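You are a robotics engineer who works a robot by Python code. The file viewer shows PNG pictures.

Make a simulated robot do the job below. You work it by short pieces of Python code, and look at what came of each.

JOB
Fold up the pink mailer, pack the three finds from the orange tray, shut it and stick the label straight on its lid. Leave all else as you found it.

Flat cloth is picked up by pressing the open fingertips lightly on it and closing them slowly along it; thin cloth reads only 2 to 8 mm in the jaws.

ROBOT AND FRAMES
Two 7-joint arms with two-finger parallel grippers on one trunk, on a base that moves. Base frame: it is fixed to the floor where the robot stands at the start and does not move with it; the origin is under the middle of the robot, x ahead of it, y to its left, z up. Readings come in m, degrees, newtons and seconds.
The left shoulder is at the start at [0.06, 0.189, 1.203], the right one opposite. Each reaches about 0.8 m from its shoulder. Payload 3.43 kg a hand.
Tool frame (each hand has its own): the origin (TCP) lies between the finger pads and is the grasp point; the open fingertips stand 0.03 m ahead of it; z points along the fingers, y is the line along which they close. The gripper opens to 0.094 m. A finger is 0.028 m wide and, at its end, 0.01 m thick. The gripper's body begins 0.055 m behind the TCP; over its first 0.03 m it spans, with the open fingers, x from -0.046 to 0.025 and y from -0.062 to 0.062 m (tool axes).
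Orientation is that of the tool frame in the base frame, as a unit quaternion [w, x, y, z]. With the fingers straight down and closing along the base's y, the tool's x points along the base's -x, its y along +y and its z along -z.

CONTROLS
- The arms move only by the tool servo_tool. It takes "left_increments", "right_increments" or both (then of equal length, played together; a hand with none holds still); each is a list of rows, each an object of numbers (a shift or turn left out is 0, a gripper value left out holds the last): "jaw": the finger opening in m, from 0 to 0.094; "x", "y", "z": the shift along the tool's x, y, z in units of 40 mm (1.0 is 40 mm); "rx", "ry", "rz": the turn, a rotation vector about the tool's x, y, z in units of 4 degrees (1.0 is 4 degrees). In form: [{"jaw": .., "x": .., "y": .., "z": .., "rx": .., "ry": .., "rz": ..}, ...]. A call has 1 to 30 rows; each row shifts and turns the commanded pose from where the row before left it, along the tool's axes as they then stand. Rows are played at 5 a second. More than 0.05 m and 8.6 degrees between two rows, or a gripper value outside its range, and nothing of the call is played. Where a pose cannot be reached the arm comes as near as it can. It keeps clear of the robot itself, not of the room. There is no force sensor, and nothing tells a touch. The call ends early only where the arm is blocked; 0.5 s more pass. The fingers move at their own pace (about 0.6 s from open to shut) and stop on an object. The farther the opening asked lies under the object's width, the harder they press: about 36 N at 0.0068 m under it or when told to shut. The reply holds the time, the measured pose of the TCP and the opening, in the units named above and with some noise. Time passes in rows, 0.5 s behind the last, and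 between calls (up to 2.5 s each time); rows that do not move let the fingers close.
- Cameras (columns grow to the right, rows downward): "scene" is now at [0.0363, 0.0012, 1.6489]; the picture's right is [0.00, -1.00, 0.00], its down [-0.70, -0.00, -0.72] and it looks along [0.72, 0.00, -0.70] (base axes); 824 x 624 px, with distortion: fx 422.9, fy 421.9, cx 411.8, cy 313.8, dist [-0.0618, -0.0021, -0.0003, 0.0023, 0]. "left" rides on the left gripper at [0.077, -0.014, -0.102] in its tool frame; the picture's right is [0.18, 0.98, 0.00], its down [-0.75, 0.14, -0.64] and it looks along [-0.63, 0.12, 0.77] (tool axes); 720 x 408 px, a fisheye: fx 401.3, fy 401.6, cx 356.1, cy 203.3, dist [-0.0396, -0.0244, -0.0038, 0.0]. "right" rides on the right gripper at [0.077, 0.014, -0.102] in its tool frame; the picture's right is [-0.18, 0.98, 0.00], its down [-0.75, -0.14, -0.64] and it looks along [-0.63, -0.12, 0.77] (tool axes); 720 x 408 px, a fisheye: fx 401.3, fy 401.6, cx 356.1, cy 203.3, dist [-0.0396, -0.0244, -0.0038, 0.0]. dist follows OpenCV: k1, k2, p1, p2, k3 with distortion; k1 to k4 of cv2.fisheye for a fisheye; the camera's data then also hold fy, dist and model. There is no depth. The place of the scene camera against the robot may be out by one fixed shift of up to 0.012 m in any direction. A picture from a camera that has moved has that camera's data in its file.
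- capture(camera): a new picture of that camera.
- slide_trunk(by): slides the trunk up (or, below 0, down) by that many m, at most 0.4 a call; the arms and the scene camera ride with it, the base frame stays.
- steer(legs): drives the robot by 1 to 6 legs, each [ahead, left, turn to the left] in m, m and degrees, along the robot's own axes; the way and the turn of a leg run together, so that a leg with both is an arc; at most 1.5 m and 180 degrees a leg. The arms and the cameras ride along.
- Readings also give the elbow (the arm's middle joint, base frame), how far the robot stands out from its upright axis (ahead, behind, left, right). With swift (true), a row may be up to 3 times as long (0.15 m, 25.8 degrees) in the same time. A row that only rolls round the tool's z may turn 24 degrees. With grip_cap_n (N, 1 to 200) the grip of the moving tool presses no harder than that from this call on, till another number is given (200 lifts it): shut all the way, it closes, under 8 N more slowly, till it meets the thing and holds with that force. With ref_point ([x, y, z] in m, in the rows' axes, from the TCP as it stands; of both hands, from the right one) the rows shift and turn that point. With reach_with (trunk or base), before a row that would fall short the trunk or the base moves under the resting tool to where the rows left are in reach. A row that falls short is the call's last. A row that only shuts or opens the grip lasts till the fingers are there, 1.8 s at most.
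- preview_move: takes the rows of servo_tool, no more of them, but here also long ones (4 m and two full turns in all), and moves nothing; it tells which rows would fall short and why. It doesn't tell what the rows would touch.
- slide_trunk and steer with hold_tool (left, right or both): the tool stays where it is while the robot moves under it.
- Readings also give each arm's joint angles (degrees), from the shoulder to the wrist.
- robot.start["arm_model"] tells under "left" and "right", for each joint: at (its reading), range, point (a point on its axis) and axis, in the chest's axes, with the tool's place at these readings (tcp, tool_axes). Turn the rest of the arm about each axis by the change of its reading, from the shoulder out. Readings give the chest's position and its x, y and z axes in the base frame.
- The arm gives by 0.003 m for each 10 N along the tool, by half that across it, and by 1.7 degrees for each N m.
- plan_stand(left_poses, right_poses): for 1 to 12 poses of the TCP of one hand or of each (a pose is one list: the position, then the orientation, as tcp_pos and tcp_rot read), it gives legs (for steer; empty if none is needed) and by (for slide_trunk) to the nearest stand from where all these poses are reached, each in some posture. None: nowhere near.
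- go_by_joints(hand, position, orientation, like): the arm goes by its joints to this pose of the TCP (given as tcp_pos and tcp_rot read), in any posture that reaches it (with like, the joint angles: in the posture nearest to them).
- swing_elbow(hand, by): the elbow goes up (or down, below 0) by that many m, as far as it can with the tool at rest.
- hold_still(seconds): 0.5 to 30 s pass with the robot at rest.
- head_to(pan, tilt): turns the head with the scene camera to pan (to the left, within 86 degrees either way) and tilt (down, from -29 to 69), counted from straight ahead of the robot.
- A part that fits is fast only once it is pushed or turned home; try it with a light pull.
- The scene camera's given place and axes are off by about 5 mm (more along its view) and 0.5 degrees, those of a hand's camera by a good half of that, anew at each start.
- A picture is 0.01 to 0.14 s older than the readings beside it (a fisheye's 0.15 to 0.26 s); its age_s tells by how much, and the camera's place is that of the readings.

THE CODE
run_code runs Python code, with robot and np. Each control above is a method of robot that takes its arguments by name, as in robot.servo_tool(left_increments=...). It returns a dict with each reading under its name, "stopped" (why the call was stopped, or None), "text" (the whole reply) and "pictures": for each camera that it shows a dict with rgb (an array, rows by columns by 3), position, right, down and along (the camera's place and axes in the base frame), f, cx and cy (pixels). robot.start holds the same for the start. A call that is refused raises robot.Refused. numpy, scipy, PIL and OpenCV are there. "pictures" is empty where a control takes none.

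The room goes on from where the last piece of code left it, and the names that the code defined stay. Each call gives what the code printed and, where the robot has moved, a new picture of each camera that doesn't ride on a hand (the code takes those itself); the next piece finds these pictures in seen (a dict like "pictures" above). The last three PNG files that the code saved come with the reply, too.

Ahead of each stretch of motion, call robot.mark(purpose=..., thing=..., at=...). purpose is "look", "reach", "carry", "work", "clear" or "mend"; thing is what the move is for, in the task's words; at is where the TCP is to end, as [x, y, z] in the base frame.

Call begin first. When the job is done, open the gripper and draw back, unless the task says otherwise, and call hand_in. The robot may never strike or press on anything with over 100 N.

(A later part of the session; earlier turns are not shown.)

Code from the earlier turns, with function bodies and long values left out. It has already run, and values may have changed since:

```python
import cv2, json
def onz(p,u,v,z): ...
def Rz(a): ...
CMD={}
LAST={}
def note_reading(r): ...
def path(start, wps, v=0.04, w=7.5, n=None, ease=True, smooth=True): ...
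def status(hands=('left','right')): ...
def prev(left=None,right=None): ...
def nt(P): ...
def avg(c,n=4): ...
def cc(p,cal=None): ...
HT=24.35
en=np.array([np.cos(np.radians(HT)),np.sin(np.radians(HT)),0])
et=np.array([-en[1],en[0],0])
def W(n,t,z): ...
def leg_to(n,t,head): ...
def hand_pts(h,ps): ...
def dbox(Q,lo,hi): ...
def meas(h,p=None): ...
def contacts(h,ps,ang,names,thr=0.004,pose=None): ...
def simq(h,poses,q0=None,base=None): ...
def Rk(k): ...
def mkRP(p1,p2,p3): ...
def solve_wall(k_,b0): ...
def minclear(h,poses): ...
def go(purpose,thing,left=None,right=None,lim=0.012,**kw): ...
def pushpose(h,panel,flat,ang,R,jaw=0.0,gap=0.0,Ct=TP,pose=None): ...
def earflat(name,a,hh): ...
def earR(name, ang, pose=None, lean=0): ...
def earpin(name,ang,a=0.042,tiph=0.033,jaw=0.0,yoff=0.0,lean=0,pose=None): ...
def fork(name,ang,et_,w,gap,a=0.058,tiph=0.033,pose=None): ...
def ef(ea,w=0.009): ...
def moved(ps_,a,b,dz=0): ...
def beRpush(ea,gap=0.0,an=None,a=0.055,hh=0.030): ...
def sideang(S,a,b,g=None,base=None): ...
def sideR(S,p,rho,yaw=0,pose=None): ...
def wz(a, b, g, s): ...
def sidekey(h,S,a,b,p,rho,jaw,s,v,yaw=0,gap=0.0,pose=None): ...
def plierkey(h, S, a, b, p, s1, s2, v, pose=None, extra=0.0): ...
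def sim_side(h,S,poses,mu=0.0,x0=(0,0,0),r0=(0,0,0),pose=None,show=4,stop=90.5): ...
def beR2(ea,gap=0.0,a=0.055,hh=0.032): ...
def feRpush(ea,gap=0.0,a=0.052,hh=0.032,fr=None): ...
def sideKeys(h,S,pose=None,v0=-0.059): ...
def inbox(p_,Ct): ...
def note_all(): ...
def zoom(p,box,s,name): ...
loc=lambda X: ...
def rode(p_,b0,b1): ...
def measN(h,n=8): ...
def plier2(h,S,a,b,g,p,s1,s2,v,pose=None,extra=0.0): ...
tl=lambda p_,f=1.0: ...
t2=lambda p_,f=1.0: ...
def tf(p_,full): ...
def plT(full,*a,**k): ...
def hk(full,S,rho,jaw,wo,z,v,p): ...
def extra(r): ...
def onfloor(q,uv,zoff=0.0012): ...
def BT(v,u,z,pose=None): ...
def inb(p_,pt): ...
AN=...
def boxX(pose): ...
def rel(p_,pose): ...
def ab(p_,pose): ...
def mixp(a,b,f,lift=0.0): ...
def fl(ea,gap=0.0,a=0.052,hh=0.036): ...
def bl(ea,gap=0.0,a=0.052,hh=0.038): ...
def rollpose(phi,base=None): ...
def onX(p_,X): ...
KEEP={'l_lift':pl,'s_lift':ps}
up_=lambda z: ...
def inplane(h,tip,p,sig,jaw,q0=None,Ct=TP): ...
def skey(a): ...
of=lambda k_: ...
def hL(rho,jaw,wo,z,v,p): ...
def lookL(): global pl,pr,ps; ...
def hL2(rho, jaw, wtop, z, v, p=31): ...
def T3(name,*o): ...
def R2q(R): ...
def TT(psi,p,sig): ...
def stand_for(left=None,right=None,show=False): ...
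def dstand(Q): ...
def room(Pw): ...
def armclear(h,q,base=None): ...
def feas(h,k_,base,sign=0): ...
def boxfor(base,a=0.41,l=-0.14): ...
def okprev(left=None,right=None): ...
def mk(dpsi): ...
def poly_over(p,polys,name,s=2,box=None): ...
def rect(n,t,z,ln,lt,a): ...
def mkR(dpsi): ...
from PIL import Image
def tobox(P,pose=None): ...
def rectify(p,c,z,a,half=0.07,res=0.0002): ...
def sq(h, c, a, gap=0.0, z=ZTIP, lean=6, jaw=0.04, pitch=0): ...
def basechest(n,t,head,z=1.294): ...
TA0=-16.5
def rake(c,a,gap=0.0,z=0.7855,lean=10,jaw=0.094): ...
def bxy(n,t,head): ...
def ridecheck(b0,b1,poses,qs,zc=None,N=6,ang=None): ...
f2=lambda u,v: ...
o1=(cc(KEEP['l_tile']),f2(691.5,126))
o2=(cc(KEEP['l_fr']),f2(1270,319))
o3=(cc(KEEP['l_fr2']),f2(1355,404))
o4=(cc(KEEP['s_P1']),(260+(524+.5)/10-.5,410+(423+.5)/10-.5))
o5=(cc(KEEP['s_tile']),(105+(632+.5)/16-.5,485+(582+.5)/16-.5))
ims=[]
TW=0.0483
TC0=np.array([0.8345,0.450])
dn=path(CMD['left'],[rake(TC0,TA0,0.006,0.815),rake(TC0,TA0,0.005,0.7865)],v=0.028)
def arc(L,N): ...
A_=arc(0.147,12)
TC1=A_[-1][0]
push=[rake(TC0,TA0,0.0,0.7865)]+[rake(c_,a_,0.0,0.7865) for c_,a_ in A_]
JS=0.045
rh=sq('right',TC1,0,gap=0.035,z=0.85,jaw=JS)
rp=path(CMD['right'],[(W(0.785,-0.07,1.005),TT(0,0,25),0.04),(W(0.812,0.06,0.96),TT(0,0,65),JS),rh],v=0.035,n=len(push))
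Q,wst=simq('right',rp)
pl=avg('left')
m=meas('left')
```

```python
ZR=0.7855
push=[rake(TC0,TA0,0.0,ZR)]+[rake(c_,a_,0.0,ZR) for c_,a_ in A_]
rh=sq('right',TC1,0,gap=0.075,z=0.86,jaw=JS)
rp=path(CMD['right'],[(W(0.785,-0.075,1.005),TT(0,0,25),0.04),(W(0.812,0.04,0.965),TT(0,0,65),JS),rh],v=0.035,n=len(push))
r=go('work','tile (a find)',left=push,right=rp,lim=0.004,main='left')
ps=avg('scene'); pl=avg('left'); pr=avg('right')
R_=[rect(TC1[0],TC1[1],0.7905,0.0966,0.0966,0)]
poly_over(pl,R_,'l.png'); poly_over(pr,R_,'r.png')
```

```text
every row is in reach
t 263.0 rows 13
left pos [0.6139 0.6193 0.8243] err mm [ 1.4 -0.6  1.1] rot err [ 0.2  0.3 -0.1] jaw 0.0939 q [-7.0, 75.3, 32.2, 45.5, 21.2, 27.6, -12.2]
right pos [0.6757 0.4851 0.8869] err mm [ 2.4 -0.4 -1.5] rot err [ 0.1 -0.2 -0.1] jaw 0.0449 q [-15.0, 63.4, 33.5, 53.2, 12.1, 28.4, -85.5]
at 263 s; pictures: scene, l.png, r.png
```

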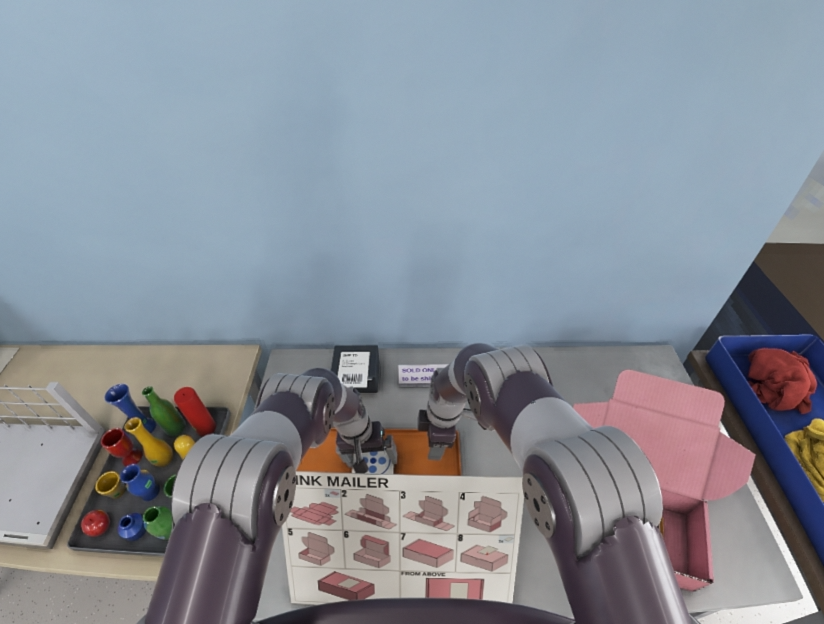

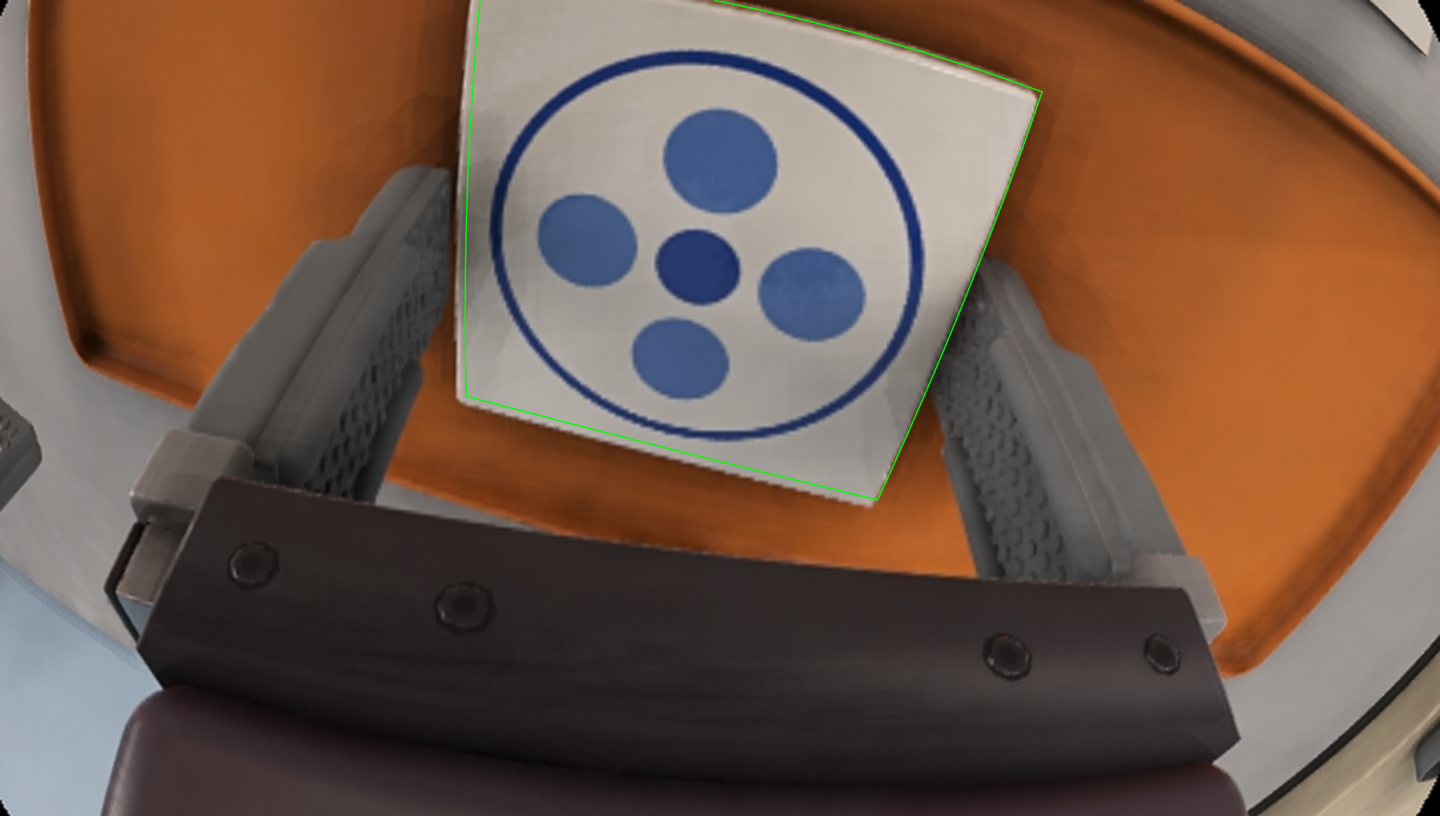

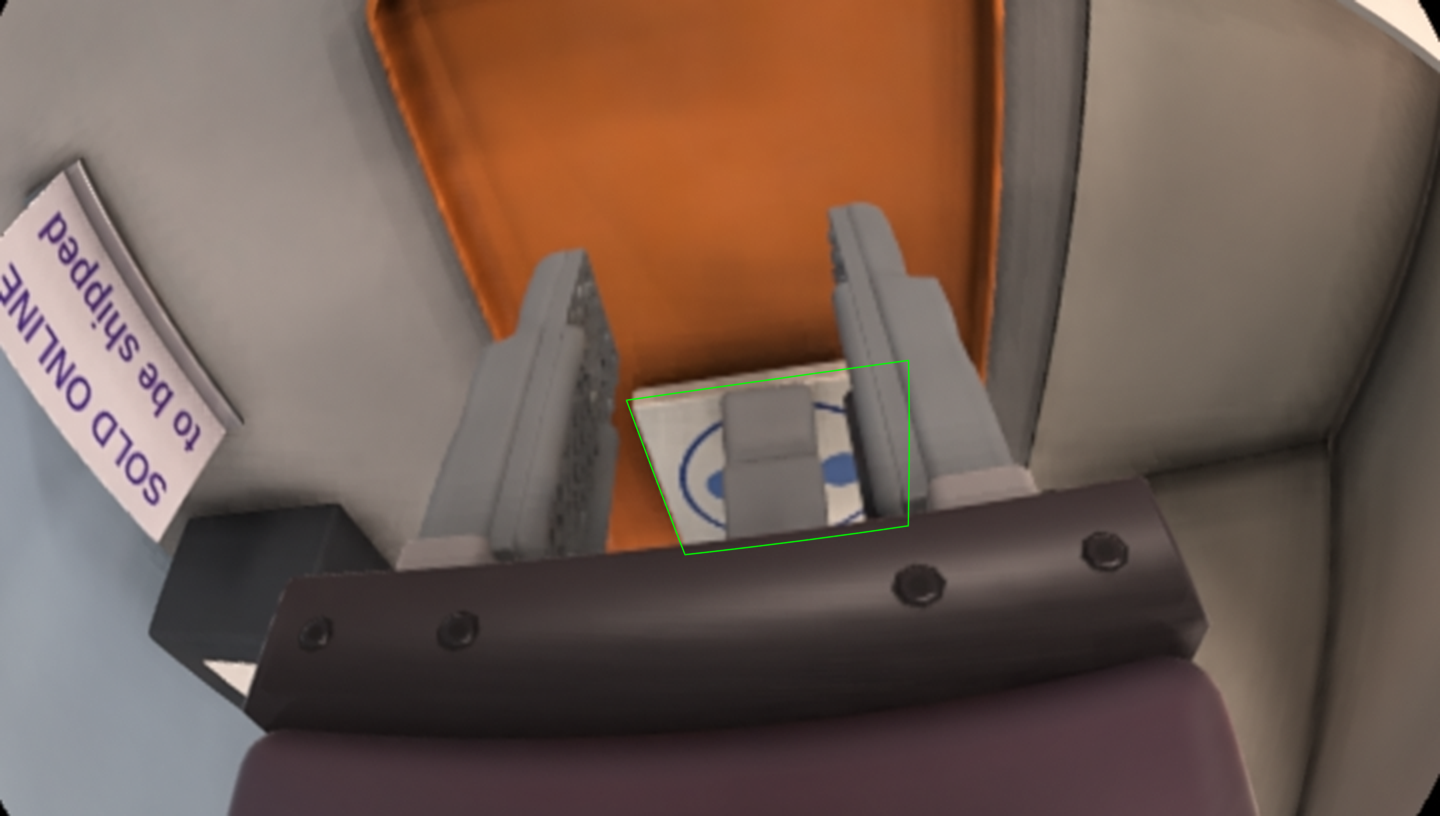

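```python
TC1=np.array([0.814,0.3040]); LN=3; ZS=0.784
def SQ(h,gap,z=ZS,c=None,a=0): return sq(h,TC1 if c is None else c,a,gap=gap,z=z,lean=LN,jaw=JS)
m1=rake(TC1,0,0.008,0.812)
mid=(W(0.822,0.355,0.85),TT(0,0,-50)@np.eye(3),0.06)
lp=path(CMD['left'],[m1,mid,SQ('left',0.010,0.812),SQ('left',0.006,ZS+0.001)],v=0.025,w=8)
rp=path(CMD['right'],[SQ('right',0.055,0.85),SQ('right',0.012,0.812),SQ('right',0.006,ZS+0.001)],v=0.02,n=len(lp))
from scipy.spatial import cKDTree
def handdist(a,b):
    A=hand_pts('left',a)[0]; B_=hand_pts('right',b)[0]; return (A@et).min()-(B_@et).max()
for i,(a,b) in enumerate(zip(lp,rp)):
    A,nf=hand_pts('left',a); F=np.c_[A[:nf]@en,A[:nf]@et,A[:nf,2]]
    print(i,np.round(nt(a[0]),3),np.round(nt(b[0]),3),round(handdist(a,b),3),round(float(dbox(F,(TC1[0]-TW,TC1[1]-TW,0.78),(TC1[0]+TW,TC1[1]+TW,0.7905)).min()),4),{k:round(v,3) for k,v in minclear('left',[a]).items() if v<0.03 and k[0]=='sheet'})
sqz=lambda h:[SQ(h,0.0),SQ(h,-0.005)]
lift=lambda h:[SQ(h,-0.005,z) for z in (0.80,0.84,0.88,0.92,0.96)]
r=prev(left=lp+sqz('left')+lift('left'),right=rp+sqz('right')+lift('right'))
```

```text
0 [0.814 0.316 0.84 ] [0.814 0.169 0.887] 0.044 0.0124 {('sheet', 'body'): 0.029}
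1 [0.814 0.322 0.85 ] [0.814 0.176 0.884] 0.042 0.0239 {}
2 [0.816 0.328 0.85 ] [0.814 0.183 0.881] 0.041 0.0261 {}
3 [0.817 0.333 0.85 ] [0.814 0.189 0.877] 0.034 0.0279 {}
4 [0.819 0.339 0.85 ] [0.814 0.196 0.873] 0.029 0.0293 {}
5 [0.82  0.344 0.85 ] [0.814 0.203 0.868] 0.024 0.0303 {}
6 [0.821 0.35  0.85 ] [0.814 0.21  0.863] 0.022 0.0303 {}
7 [0.822 0.354 0.85 ] [0.814 0.216 0.858] 0.02 0.0296 {}
8 [0.822 0.359 0.85 ] [0.814 0.221 0.852] 0.023 0.0293 {}
9 [0.82  0.365 0.849] [0.814 0.226 0.846] 0.029 0.029 {}
10 [0.817 0.371 0.848] [0.814 0.229 0.84 ] 0.038 0.0277 {}
11 [0.815 0.375 0.846] [0.814 0.231 0.833] 0.047 0.0258 {}
12 [0.814 0.378 0.842] [0.814 0.233 0.826] 0.056 0.0242 {}
13 [0.814 0.376 0.828] [0.814 0.234 0.818] 0.056 0.0115 {}
14 [0.814 0.374 0.814] [0.814 0.234 0.814] 0.054 0.006 {}
every row is in reach
at 263 s; pictures: scene
```

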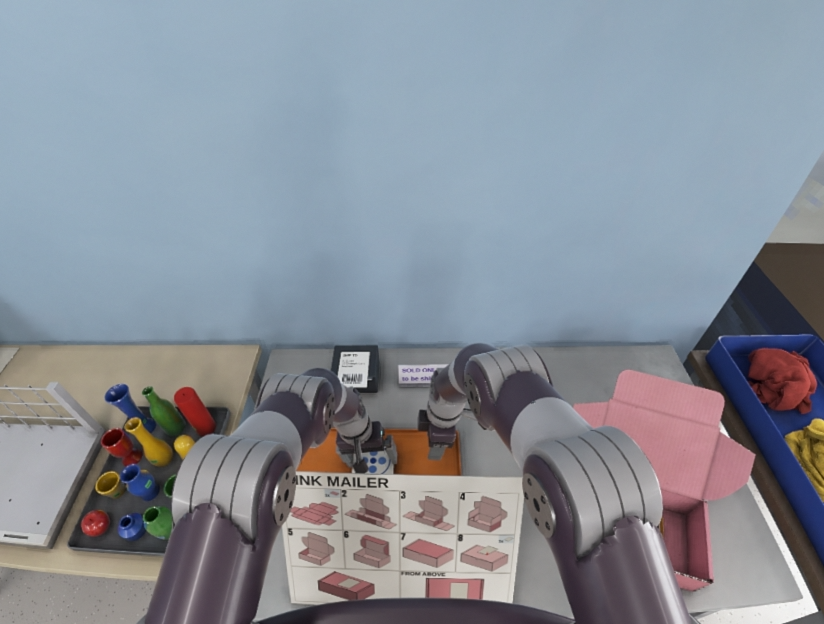

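```python
m1=rake(TC1,0,0.018,0.806)
mid=(W(0.820,0.366,0.842),TT(0,0,-50),0.06)
lp=path(CMD['left'],[m1,mid,SQ('left',0.011,0.805),SQ('left',0.006,ZS+0.001)],v=0.025,w=8)
rp=path(CMD['right'],[SQ('right',0.05,0.845),SQ('right',0.012,0.808),SQ('right',0.006,ZS+0.001)],v=0.02,n=len(lp))
print(min(handdist(a,b) for a,b in zip(lp,rp)),len(lp))
r=go('reach','tile (a find)',left=lp,right=rp,lim=0.003,main='left')
ps=avg('scene'); pl=avg('left'); pr=avg('right')
R_=[rect(TC1[0],TC1[1],0.7905,0.0966,0.0966,0)]
poly_over(pl,R_,'l.png'); poly_over(pr,R_,'r.png')
def corner(h):
    m=meas(h); return nt(m[0]+m[1]@np.array([-0.014,0,0.03]))
print(corner('left'),corner('right'))
```

```text
0.03348582520741511 15
every row is in reach
t 266.8 rows 15
left pos [0.5858 0.6778 0.8146] err mm [-1.6  1.6  0.4] rot err [ 0.1  0.1 -0.1] jaw 0.0449 q [-1.8, 75.1, 34.2, 44.3, 6.6, 26.5, -94.3]
right pos [0.6458 0.5484 0.814 ] err mm [ 0.8 -0.5 -0.2] rot err [ 0.1 -0.  -0. ] jaw 0.0449 q [-24.2, 87.2, 20.7, 35.8, 4.9, 35.0, -69.5]
[0.8124 0.3602 0.7848] [0.814  0.2491 0.7845]
at 267 s; pictures: scene, l.png, r.png
```

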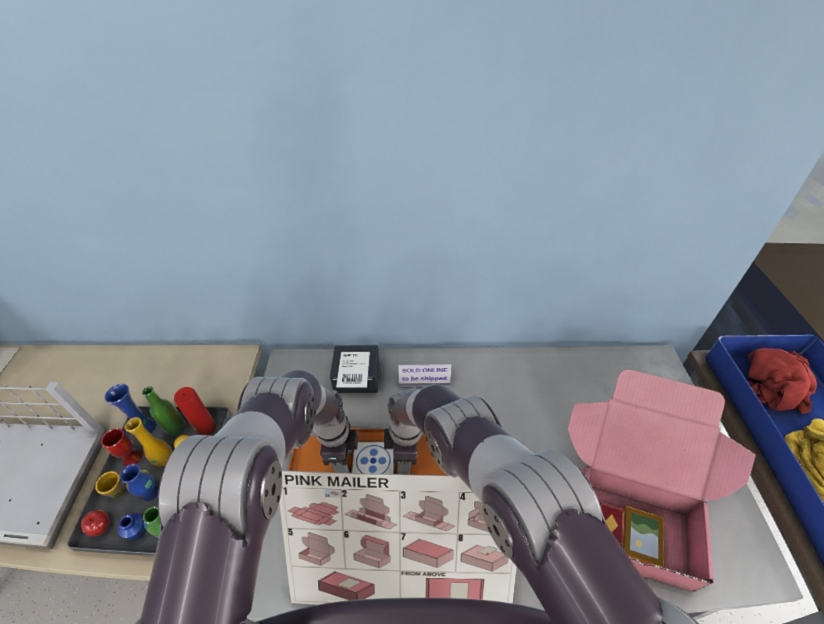

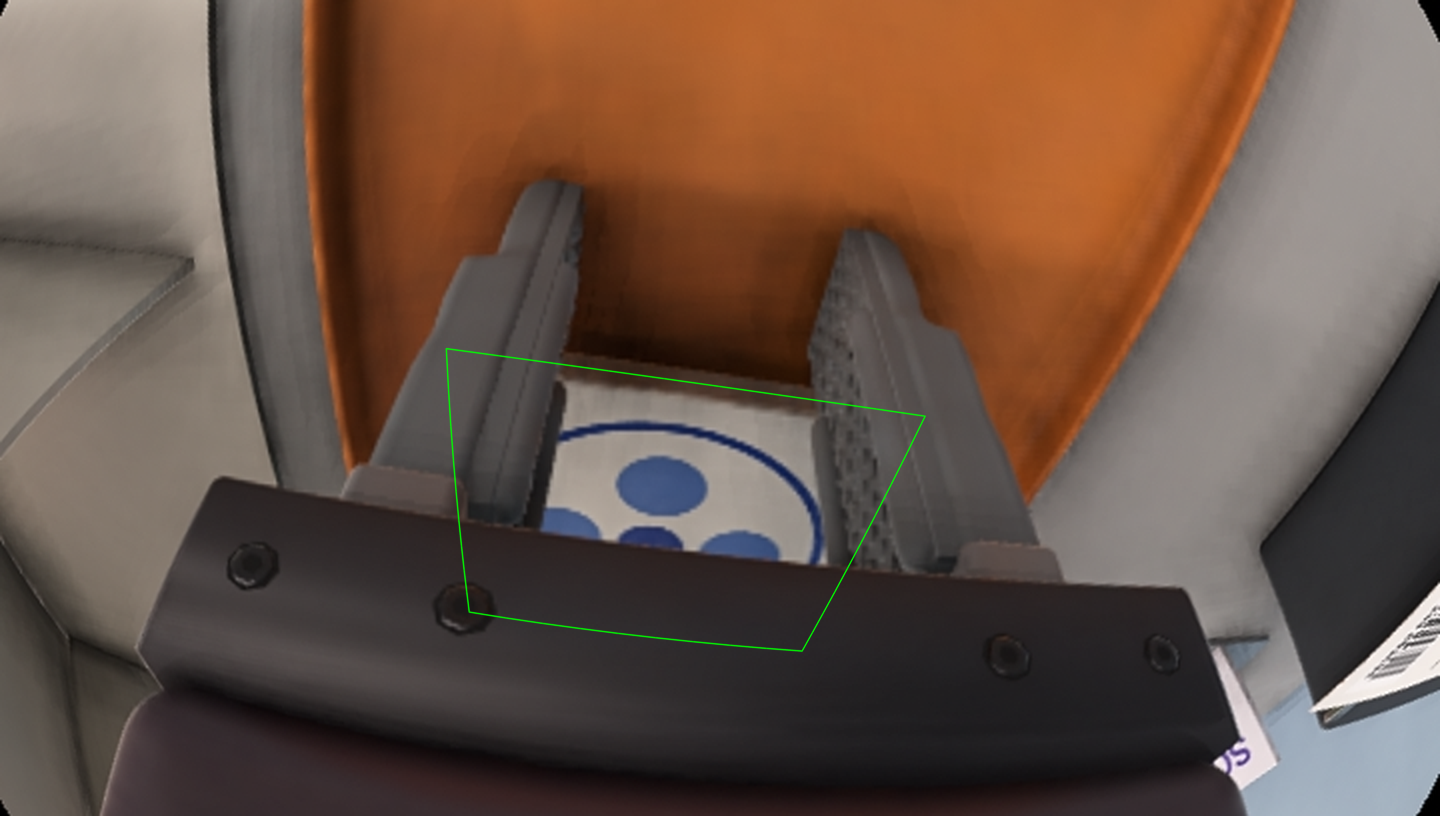

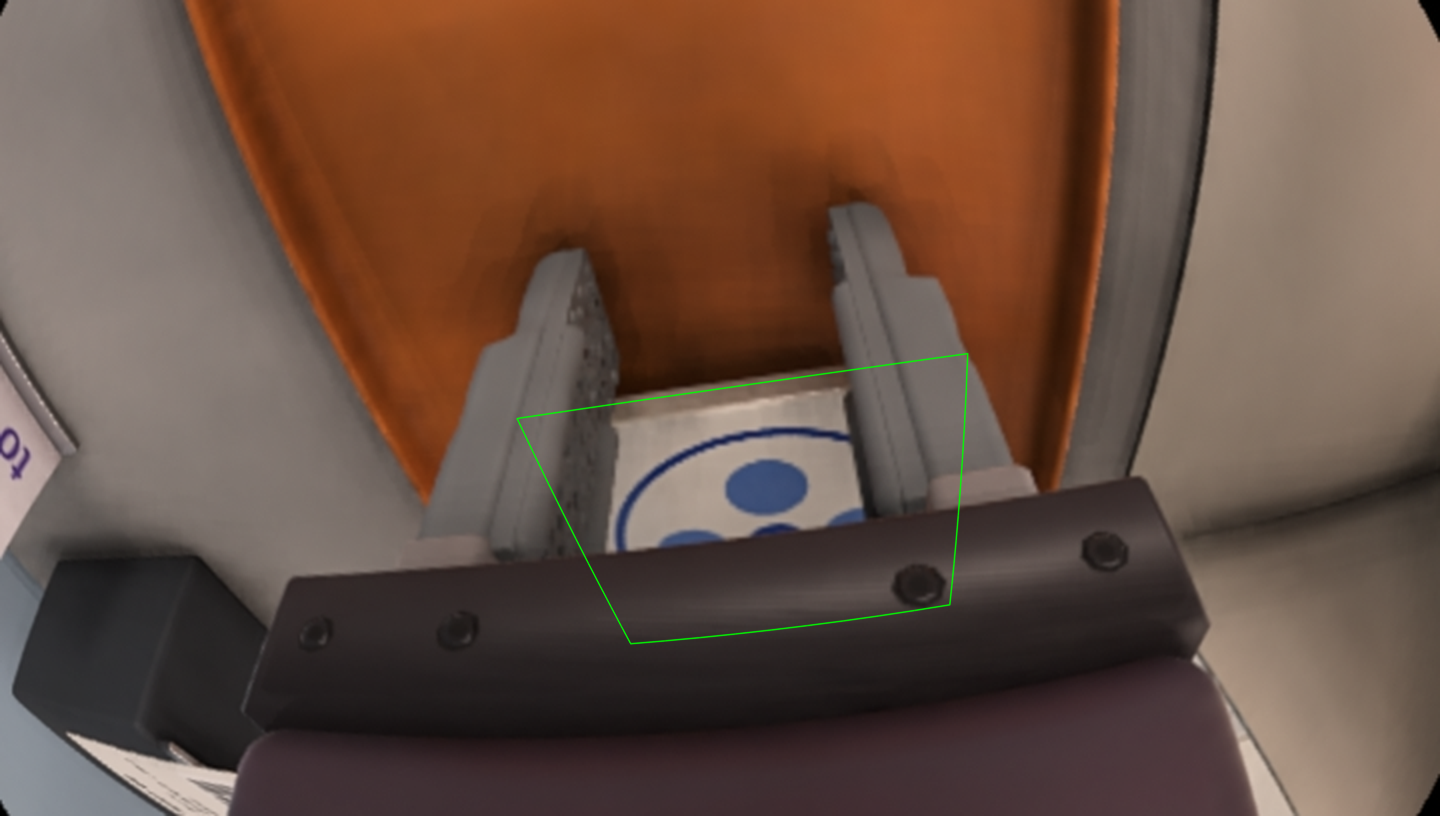

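```python
ZS=0.7838
lp=[SQ('left',0.002,ZS),SQ('left',-0.003,ZS),SQ('left',-0.0065,ZS)]
rp=[SQ('right',0.002,ZS),SQ('right',-0.002,ZS),SQ('right',-0.005,ZS)]
r=go('work','tile (a find)',left=lp,right=rp,lim=0.002,main='left')
pl=avg('left'); pr=avg('right'); KEEP['l_sq']=pl; KEEP['r_sq']=pr
poly_over(pl,R_,'l.png'); poly_over(pr,R_,'r.png')
def ccorner(h): return nt(CMD[h][0]+CMD[h][1]@np.array([-0.014,0,0.03]))
def grip(): 
    a,b=corner('left'),corner('right'); print('meas',a,b,'width',round(float(np.linalg.norm((a-b)[:2])),4),'cmd',round(float(np.linalg.norm((ccorner('left')-ccorner('right'))[:2])),4))
grip()
```

```text
every row is in reach
t 267.5 rows 3
left pos [0.5895 0.6672 0.8155] err mm [-3.1  2.4  2.5] rot err [ 0.5  0.2 -0.1] jaw 0.0449 q [-3.3, 75.5, 33.8, 44.1, 5.4, 26.4, -91.7]
right pos [0.643  0.5547 0.8154] err mm [ 2.5 -4.3  2.4] rot err [-0.5 -0.2 -0. ] jaw 0.045 q [-25.1, 89.0, 19.0, 34.3, 3.9, 36.6, -67.7]
meas [0.812  0.3517 0.785 ] [0.8134 0.2544 0.7853] width 0.0973 cmd 0.0851
at 268 s; pictures: scene, l.png, r.png
```

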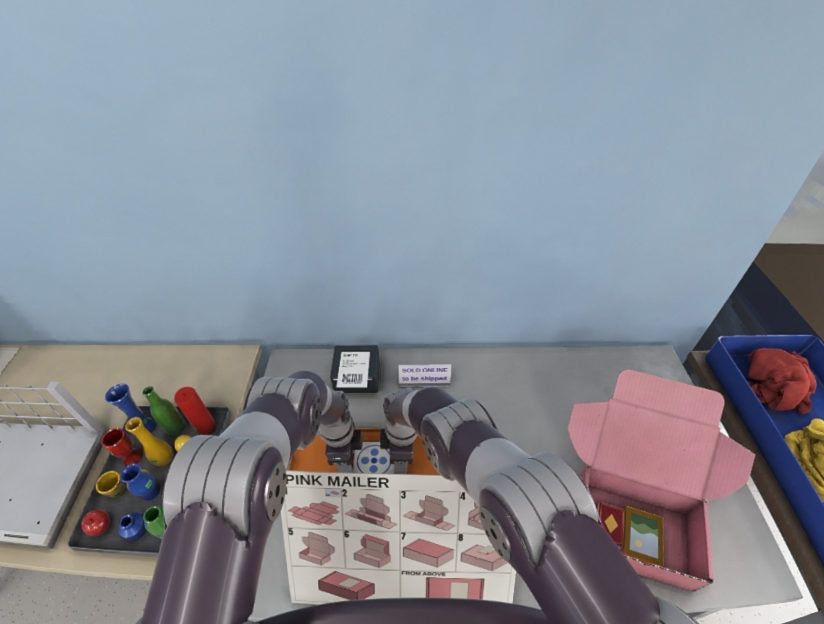

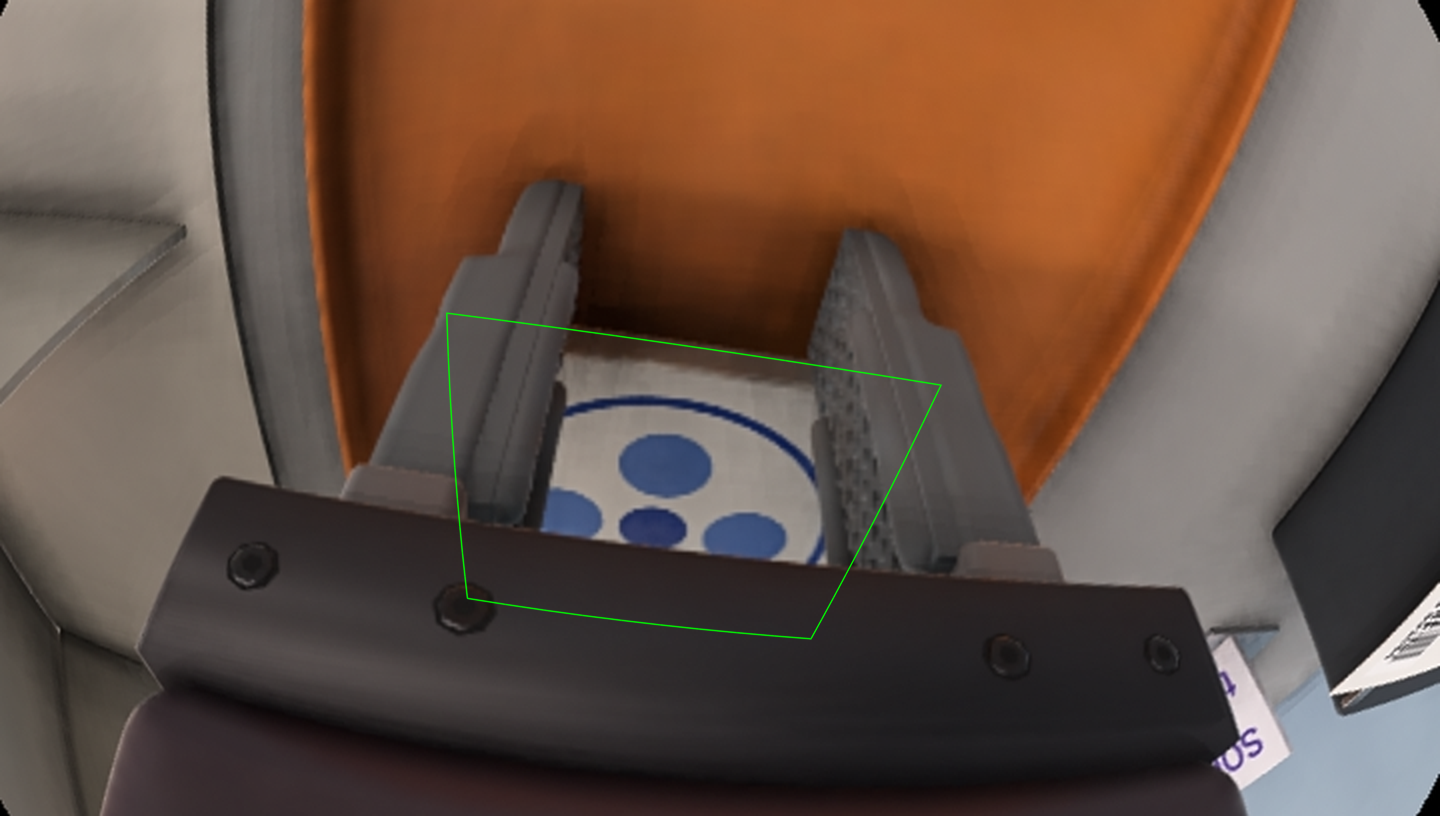

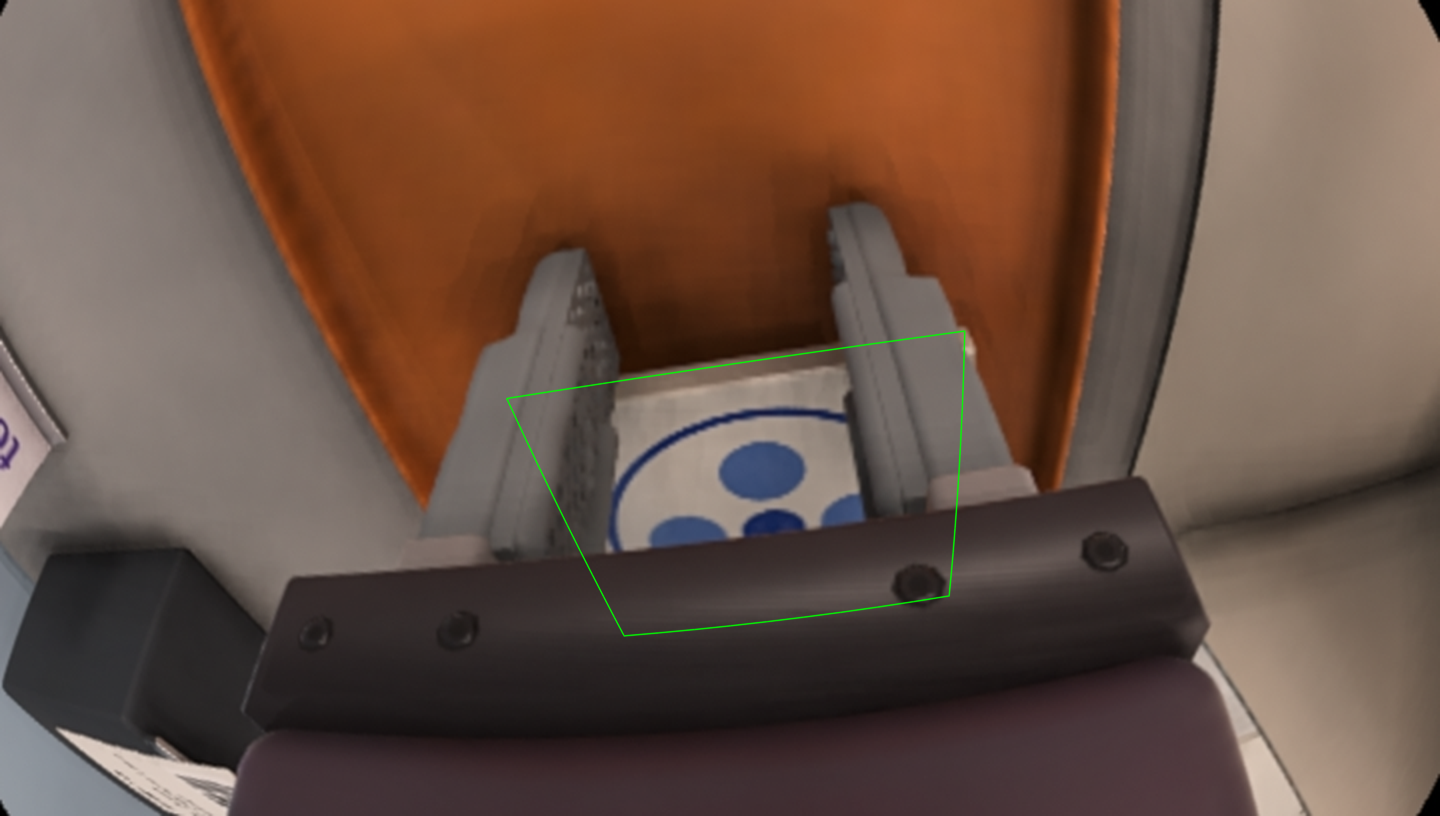

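```python
def both(dp=(0,0,0),rot=0,n=3,v=None,about_=None,dg=0.0,base=None):
    # rigid motion of both commanded poses; dg opens the squeeze (per hand)
    L0,R0_=base or (CMD['left'],CMD['right']); c0=(L0[0]+R0_[0])/2 if about_ is None else about_
    ax=(L0[0]-R0_[0]); ax[2]=0; ax/=np.linalg.norm(ax)
    wt=np.ones(n)
    if n>=3: wt[0]=0.5; wt[-1]=0.45
    if n>=7: wt[0]=0.3; wt[1]=0.7; wt[-1]=0.3; wt[-2]=0.7
    f=np.cumsum(wt)/wt.sum(); o=[[],[]]
    for x in f:
        Rr=Rz(rot*x)
        for k,(P_,s) in enumerate(((L0,1),(R0_,-1))): o[k].append((c0+Rr@(P_[0]+s*ax*dg*x-c0)+np.array(dp)*x,Rr@P_[1],P_[2]))
    return o
lp,rp=both((0,0,0.03),n=4)
r=go('carry','tile (a find)',left=lp,right=rp,lim=0.002,main='left')
pl=avg('left'); pr=avg('right'); grip()
im=np.vstack([np.hstack([KEEP['l_sq']['rgb'],KEEP['r_sq']['rgb']]),np.hstack([pl['rgb'],pr['rgb']])]); Image.fromarray(im).save('l.png')
```

```text
every row is in reach
t 268.6 rows 4
left pos [0.5881 0.6657 0.8411] err mm [-4.5  0.9 -1.9] rot err [ 0.7  0.4 -0.3] jaw 0.0449 q [-3.7, 68.6, 36.3, 49.0, 4.8, 26.0, -91.0]
right pos [0.6418 0.5525 0.8411] err mm [ 1.3 -6.5 -1.9] rot err [-0.8 -0.2 -0.2] jaw 0.045 q [-25.3, 80.7, 23.0, 40.3, 3.4, 35.1, -67.1]
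meas [0.8111 0.349  0.8115] [0.8109 0.2531 0.8111] width 0.0959 cmd 0.0851
at 269 s; pictures: scene, l.png
```

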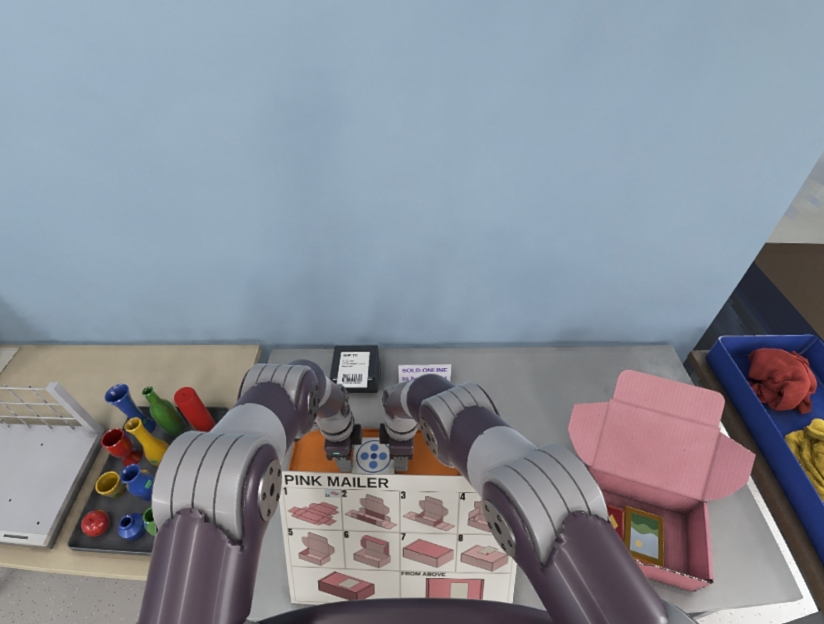

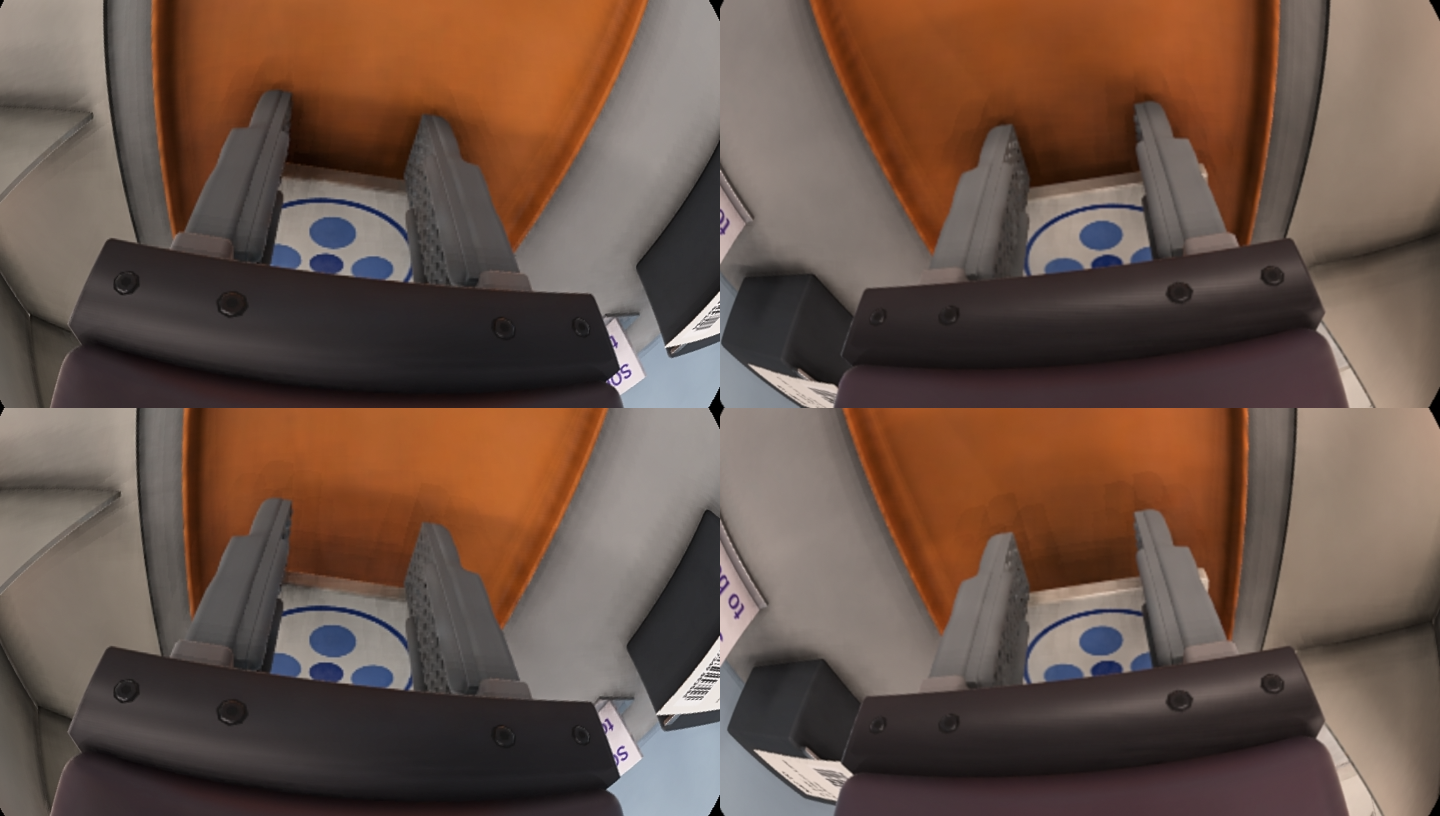

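```python
def drive2(n,t,head):
    b0=np.array(LAST['robot x, y, heading']); z0=LAST['chest position'][2]
    r=robot.steer(legs=[leg_to(n,t,head)]); note_reading(r); b1=np.array(LAST['robot x, y, heading'])
    for h in ('left','right'): CMD[h]=rode(CMD[h],b0,b1)
    print('stopped',r['stopped'],'base',nt([b1[0],b1[1],0]),b1[2]-HT,'chest z',z0,LAST['chest position'][2]); status(); return r
robot.mark(purpose='carry',thing='tile (a find)',at=list(map(float,CMD['left'][0]-0.07*et)))
r=drive2(0.306,0.14,HT)
pl=avg('left'); pr=avg('right'); grip()
im=np.vstack([np.hstack([KEEP['l_sq']['rgb'],KEEP['r_sq']['rgb']]),np.hstack([pl['rgb'],pr['rgb']])]); Image.fromarray(im).save('l.png')
```

```text
stopped None base [0.3079 0.1402 0.    ] 0.04999999999999716 chest z 1.2918 1.2932
left pos [0.6163 0.5991 0.8405] err mm [-5.3 -0.9 -2.5] rot err [ 0.6  0.5 -0.2] jaw 0.0449 q [-3.7, 68.7, 36.3, 49.0, 4.9, 26.1, -91.1]
right pos [0.6688 0.4867 0.8428] err mm [-0.5 -7.4 -0.2] rot err [-0.8 -0.2 -0.2] jaw 0.045 q [-25.3, 80.8, 23.0, 40.3, 3.5, 35.2, -67.2]
meas [0.8071 0.2777 0.8121] [0.8083 0.1834 0.8122] width 0.0943 cmd 0.0851
at 272 s; pictures: scene, l.png
```

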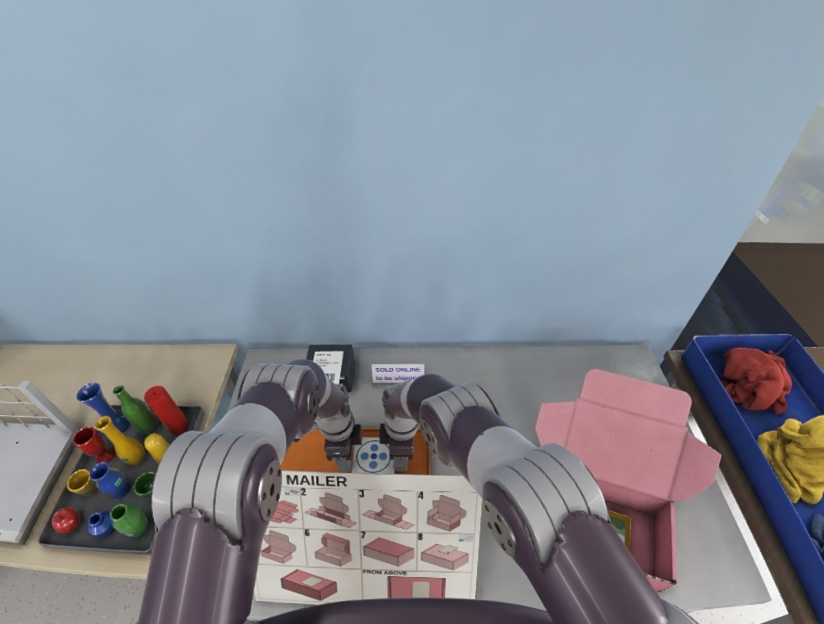

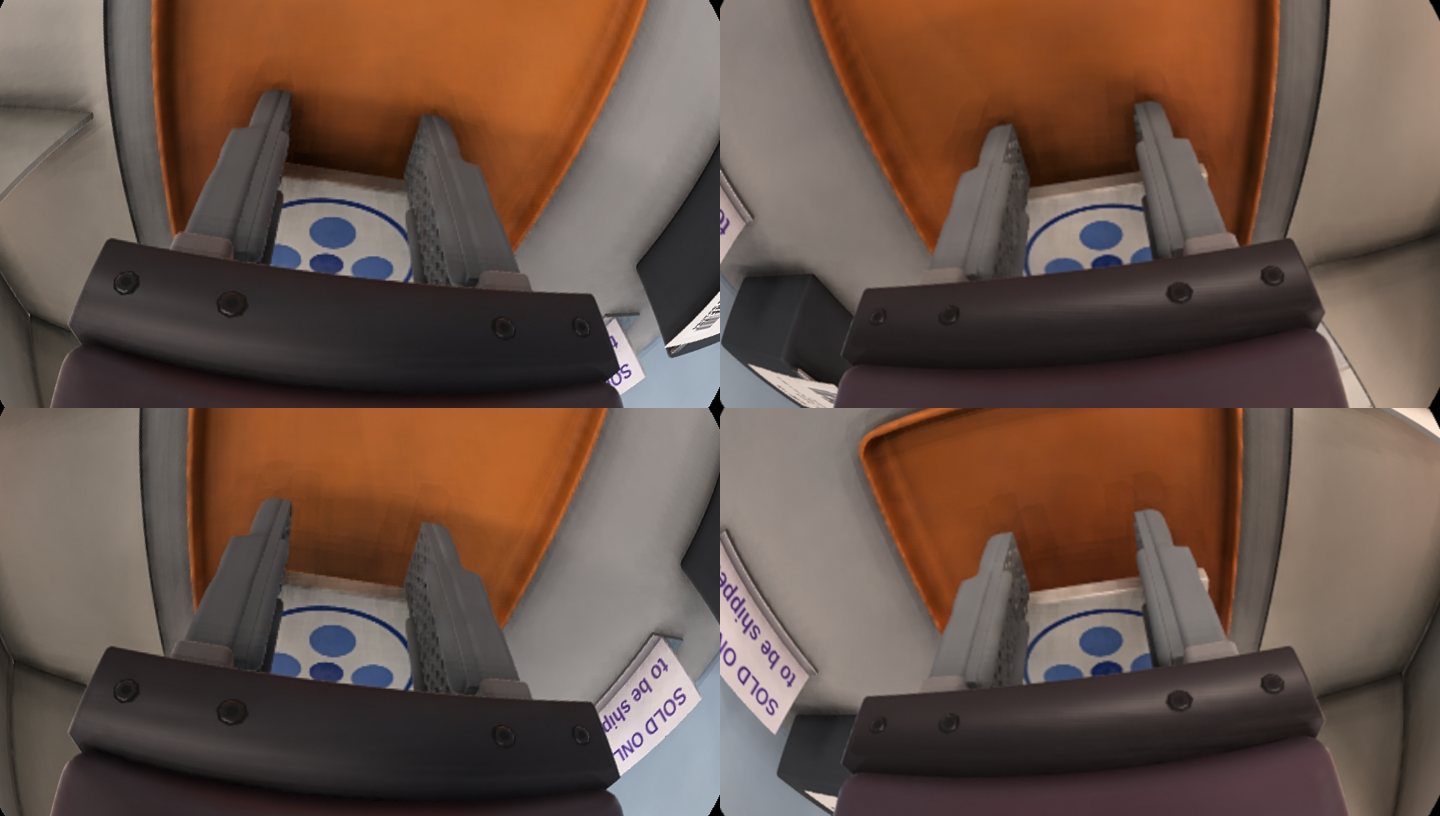

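```python
lp,rp=both((0,0,0.012),n=1,dg=-0.002)
r=go('carry','tile (a find)',left=lp,right=rp,lim=0.002,main='left')
grip()
pl=avg('left'); pr=avg('right')
im=np.vstack([np.hstack([KEEP['l_sq']['rgb'],KEEP['r_sq']['rgb']]),np.hstack([pl['rgb'],pr['rgb']])]); Image.fromarray(im).save('l.png')
```

```text
every row is in reach
t 272.4 rows 1
left pos [0.6171 0.5996 0.8523] err mm [-5.3  1.4 -2.7] rot err [ 0.9  0.5 -0.5] jaw 0.0449 q [-3.8, 66.3, 36.8, 50.6, 4.1, 26.4, -90.4]
right pos [0.6693 0.4867 0.8522] err mm [ 0.8 -9.2 -2.8] rot err [-1.2 -0.3 -0.4] jaw 0.045 q [-25.5, 78.2, 23.8, 42.0, 2.9, 35.3, -66.3]
meas [0.8077 0.2765 0.8234] [0.8085 0.184  0.8242] width 0.0925 cmd 0.0811
at 272 s; pictures: scene, l.png
```

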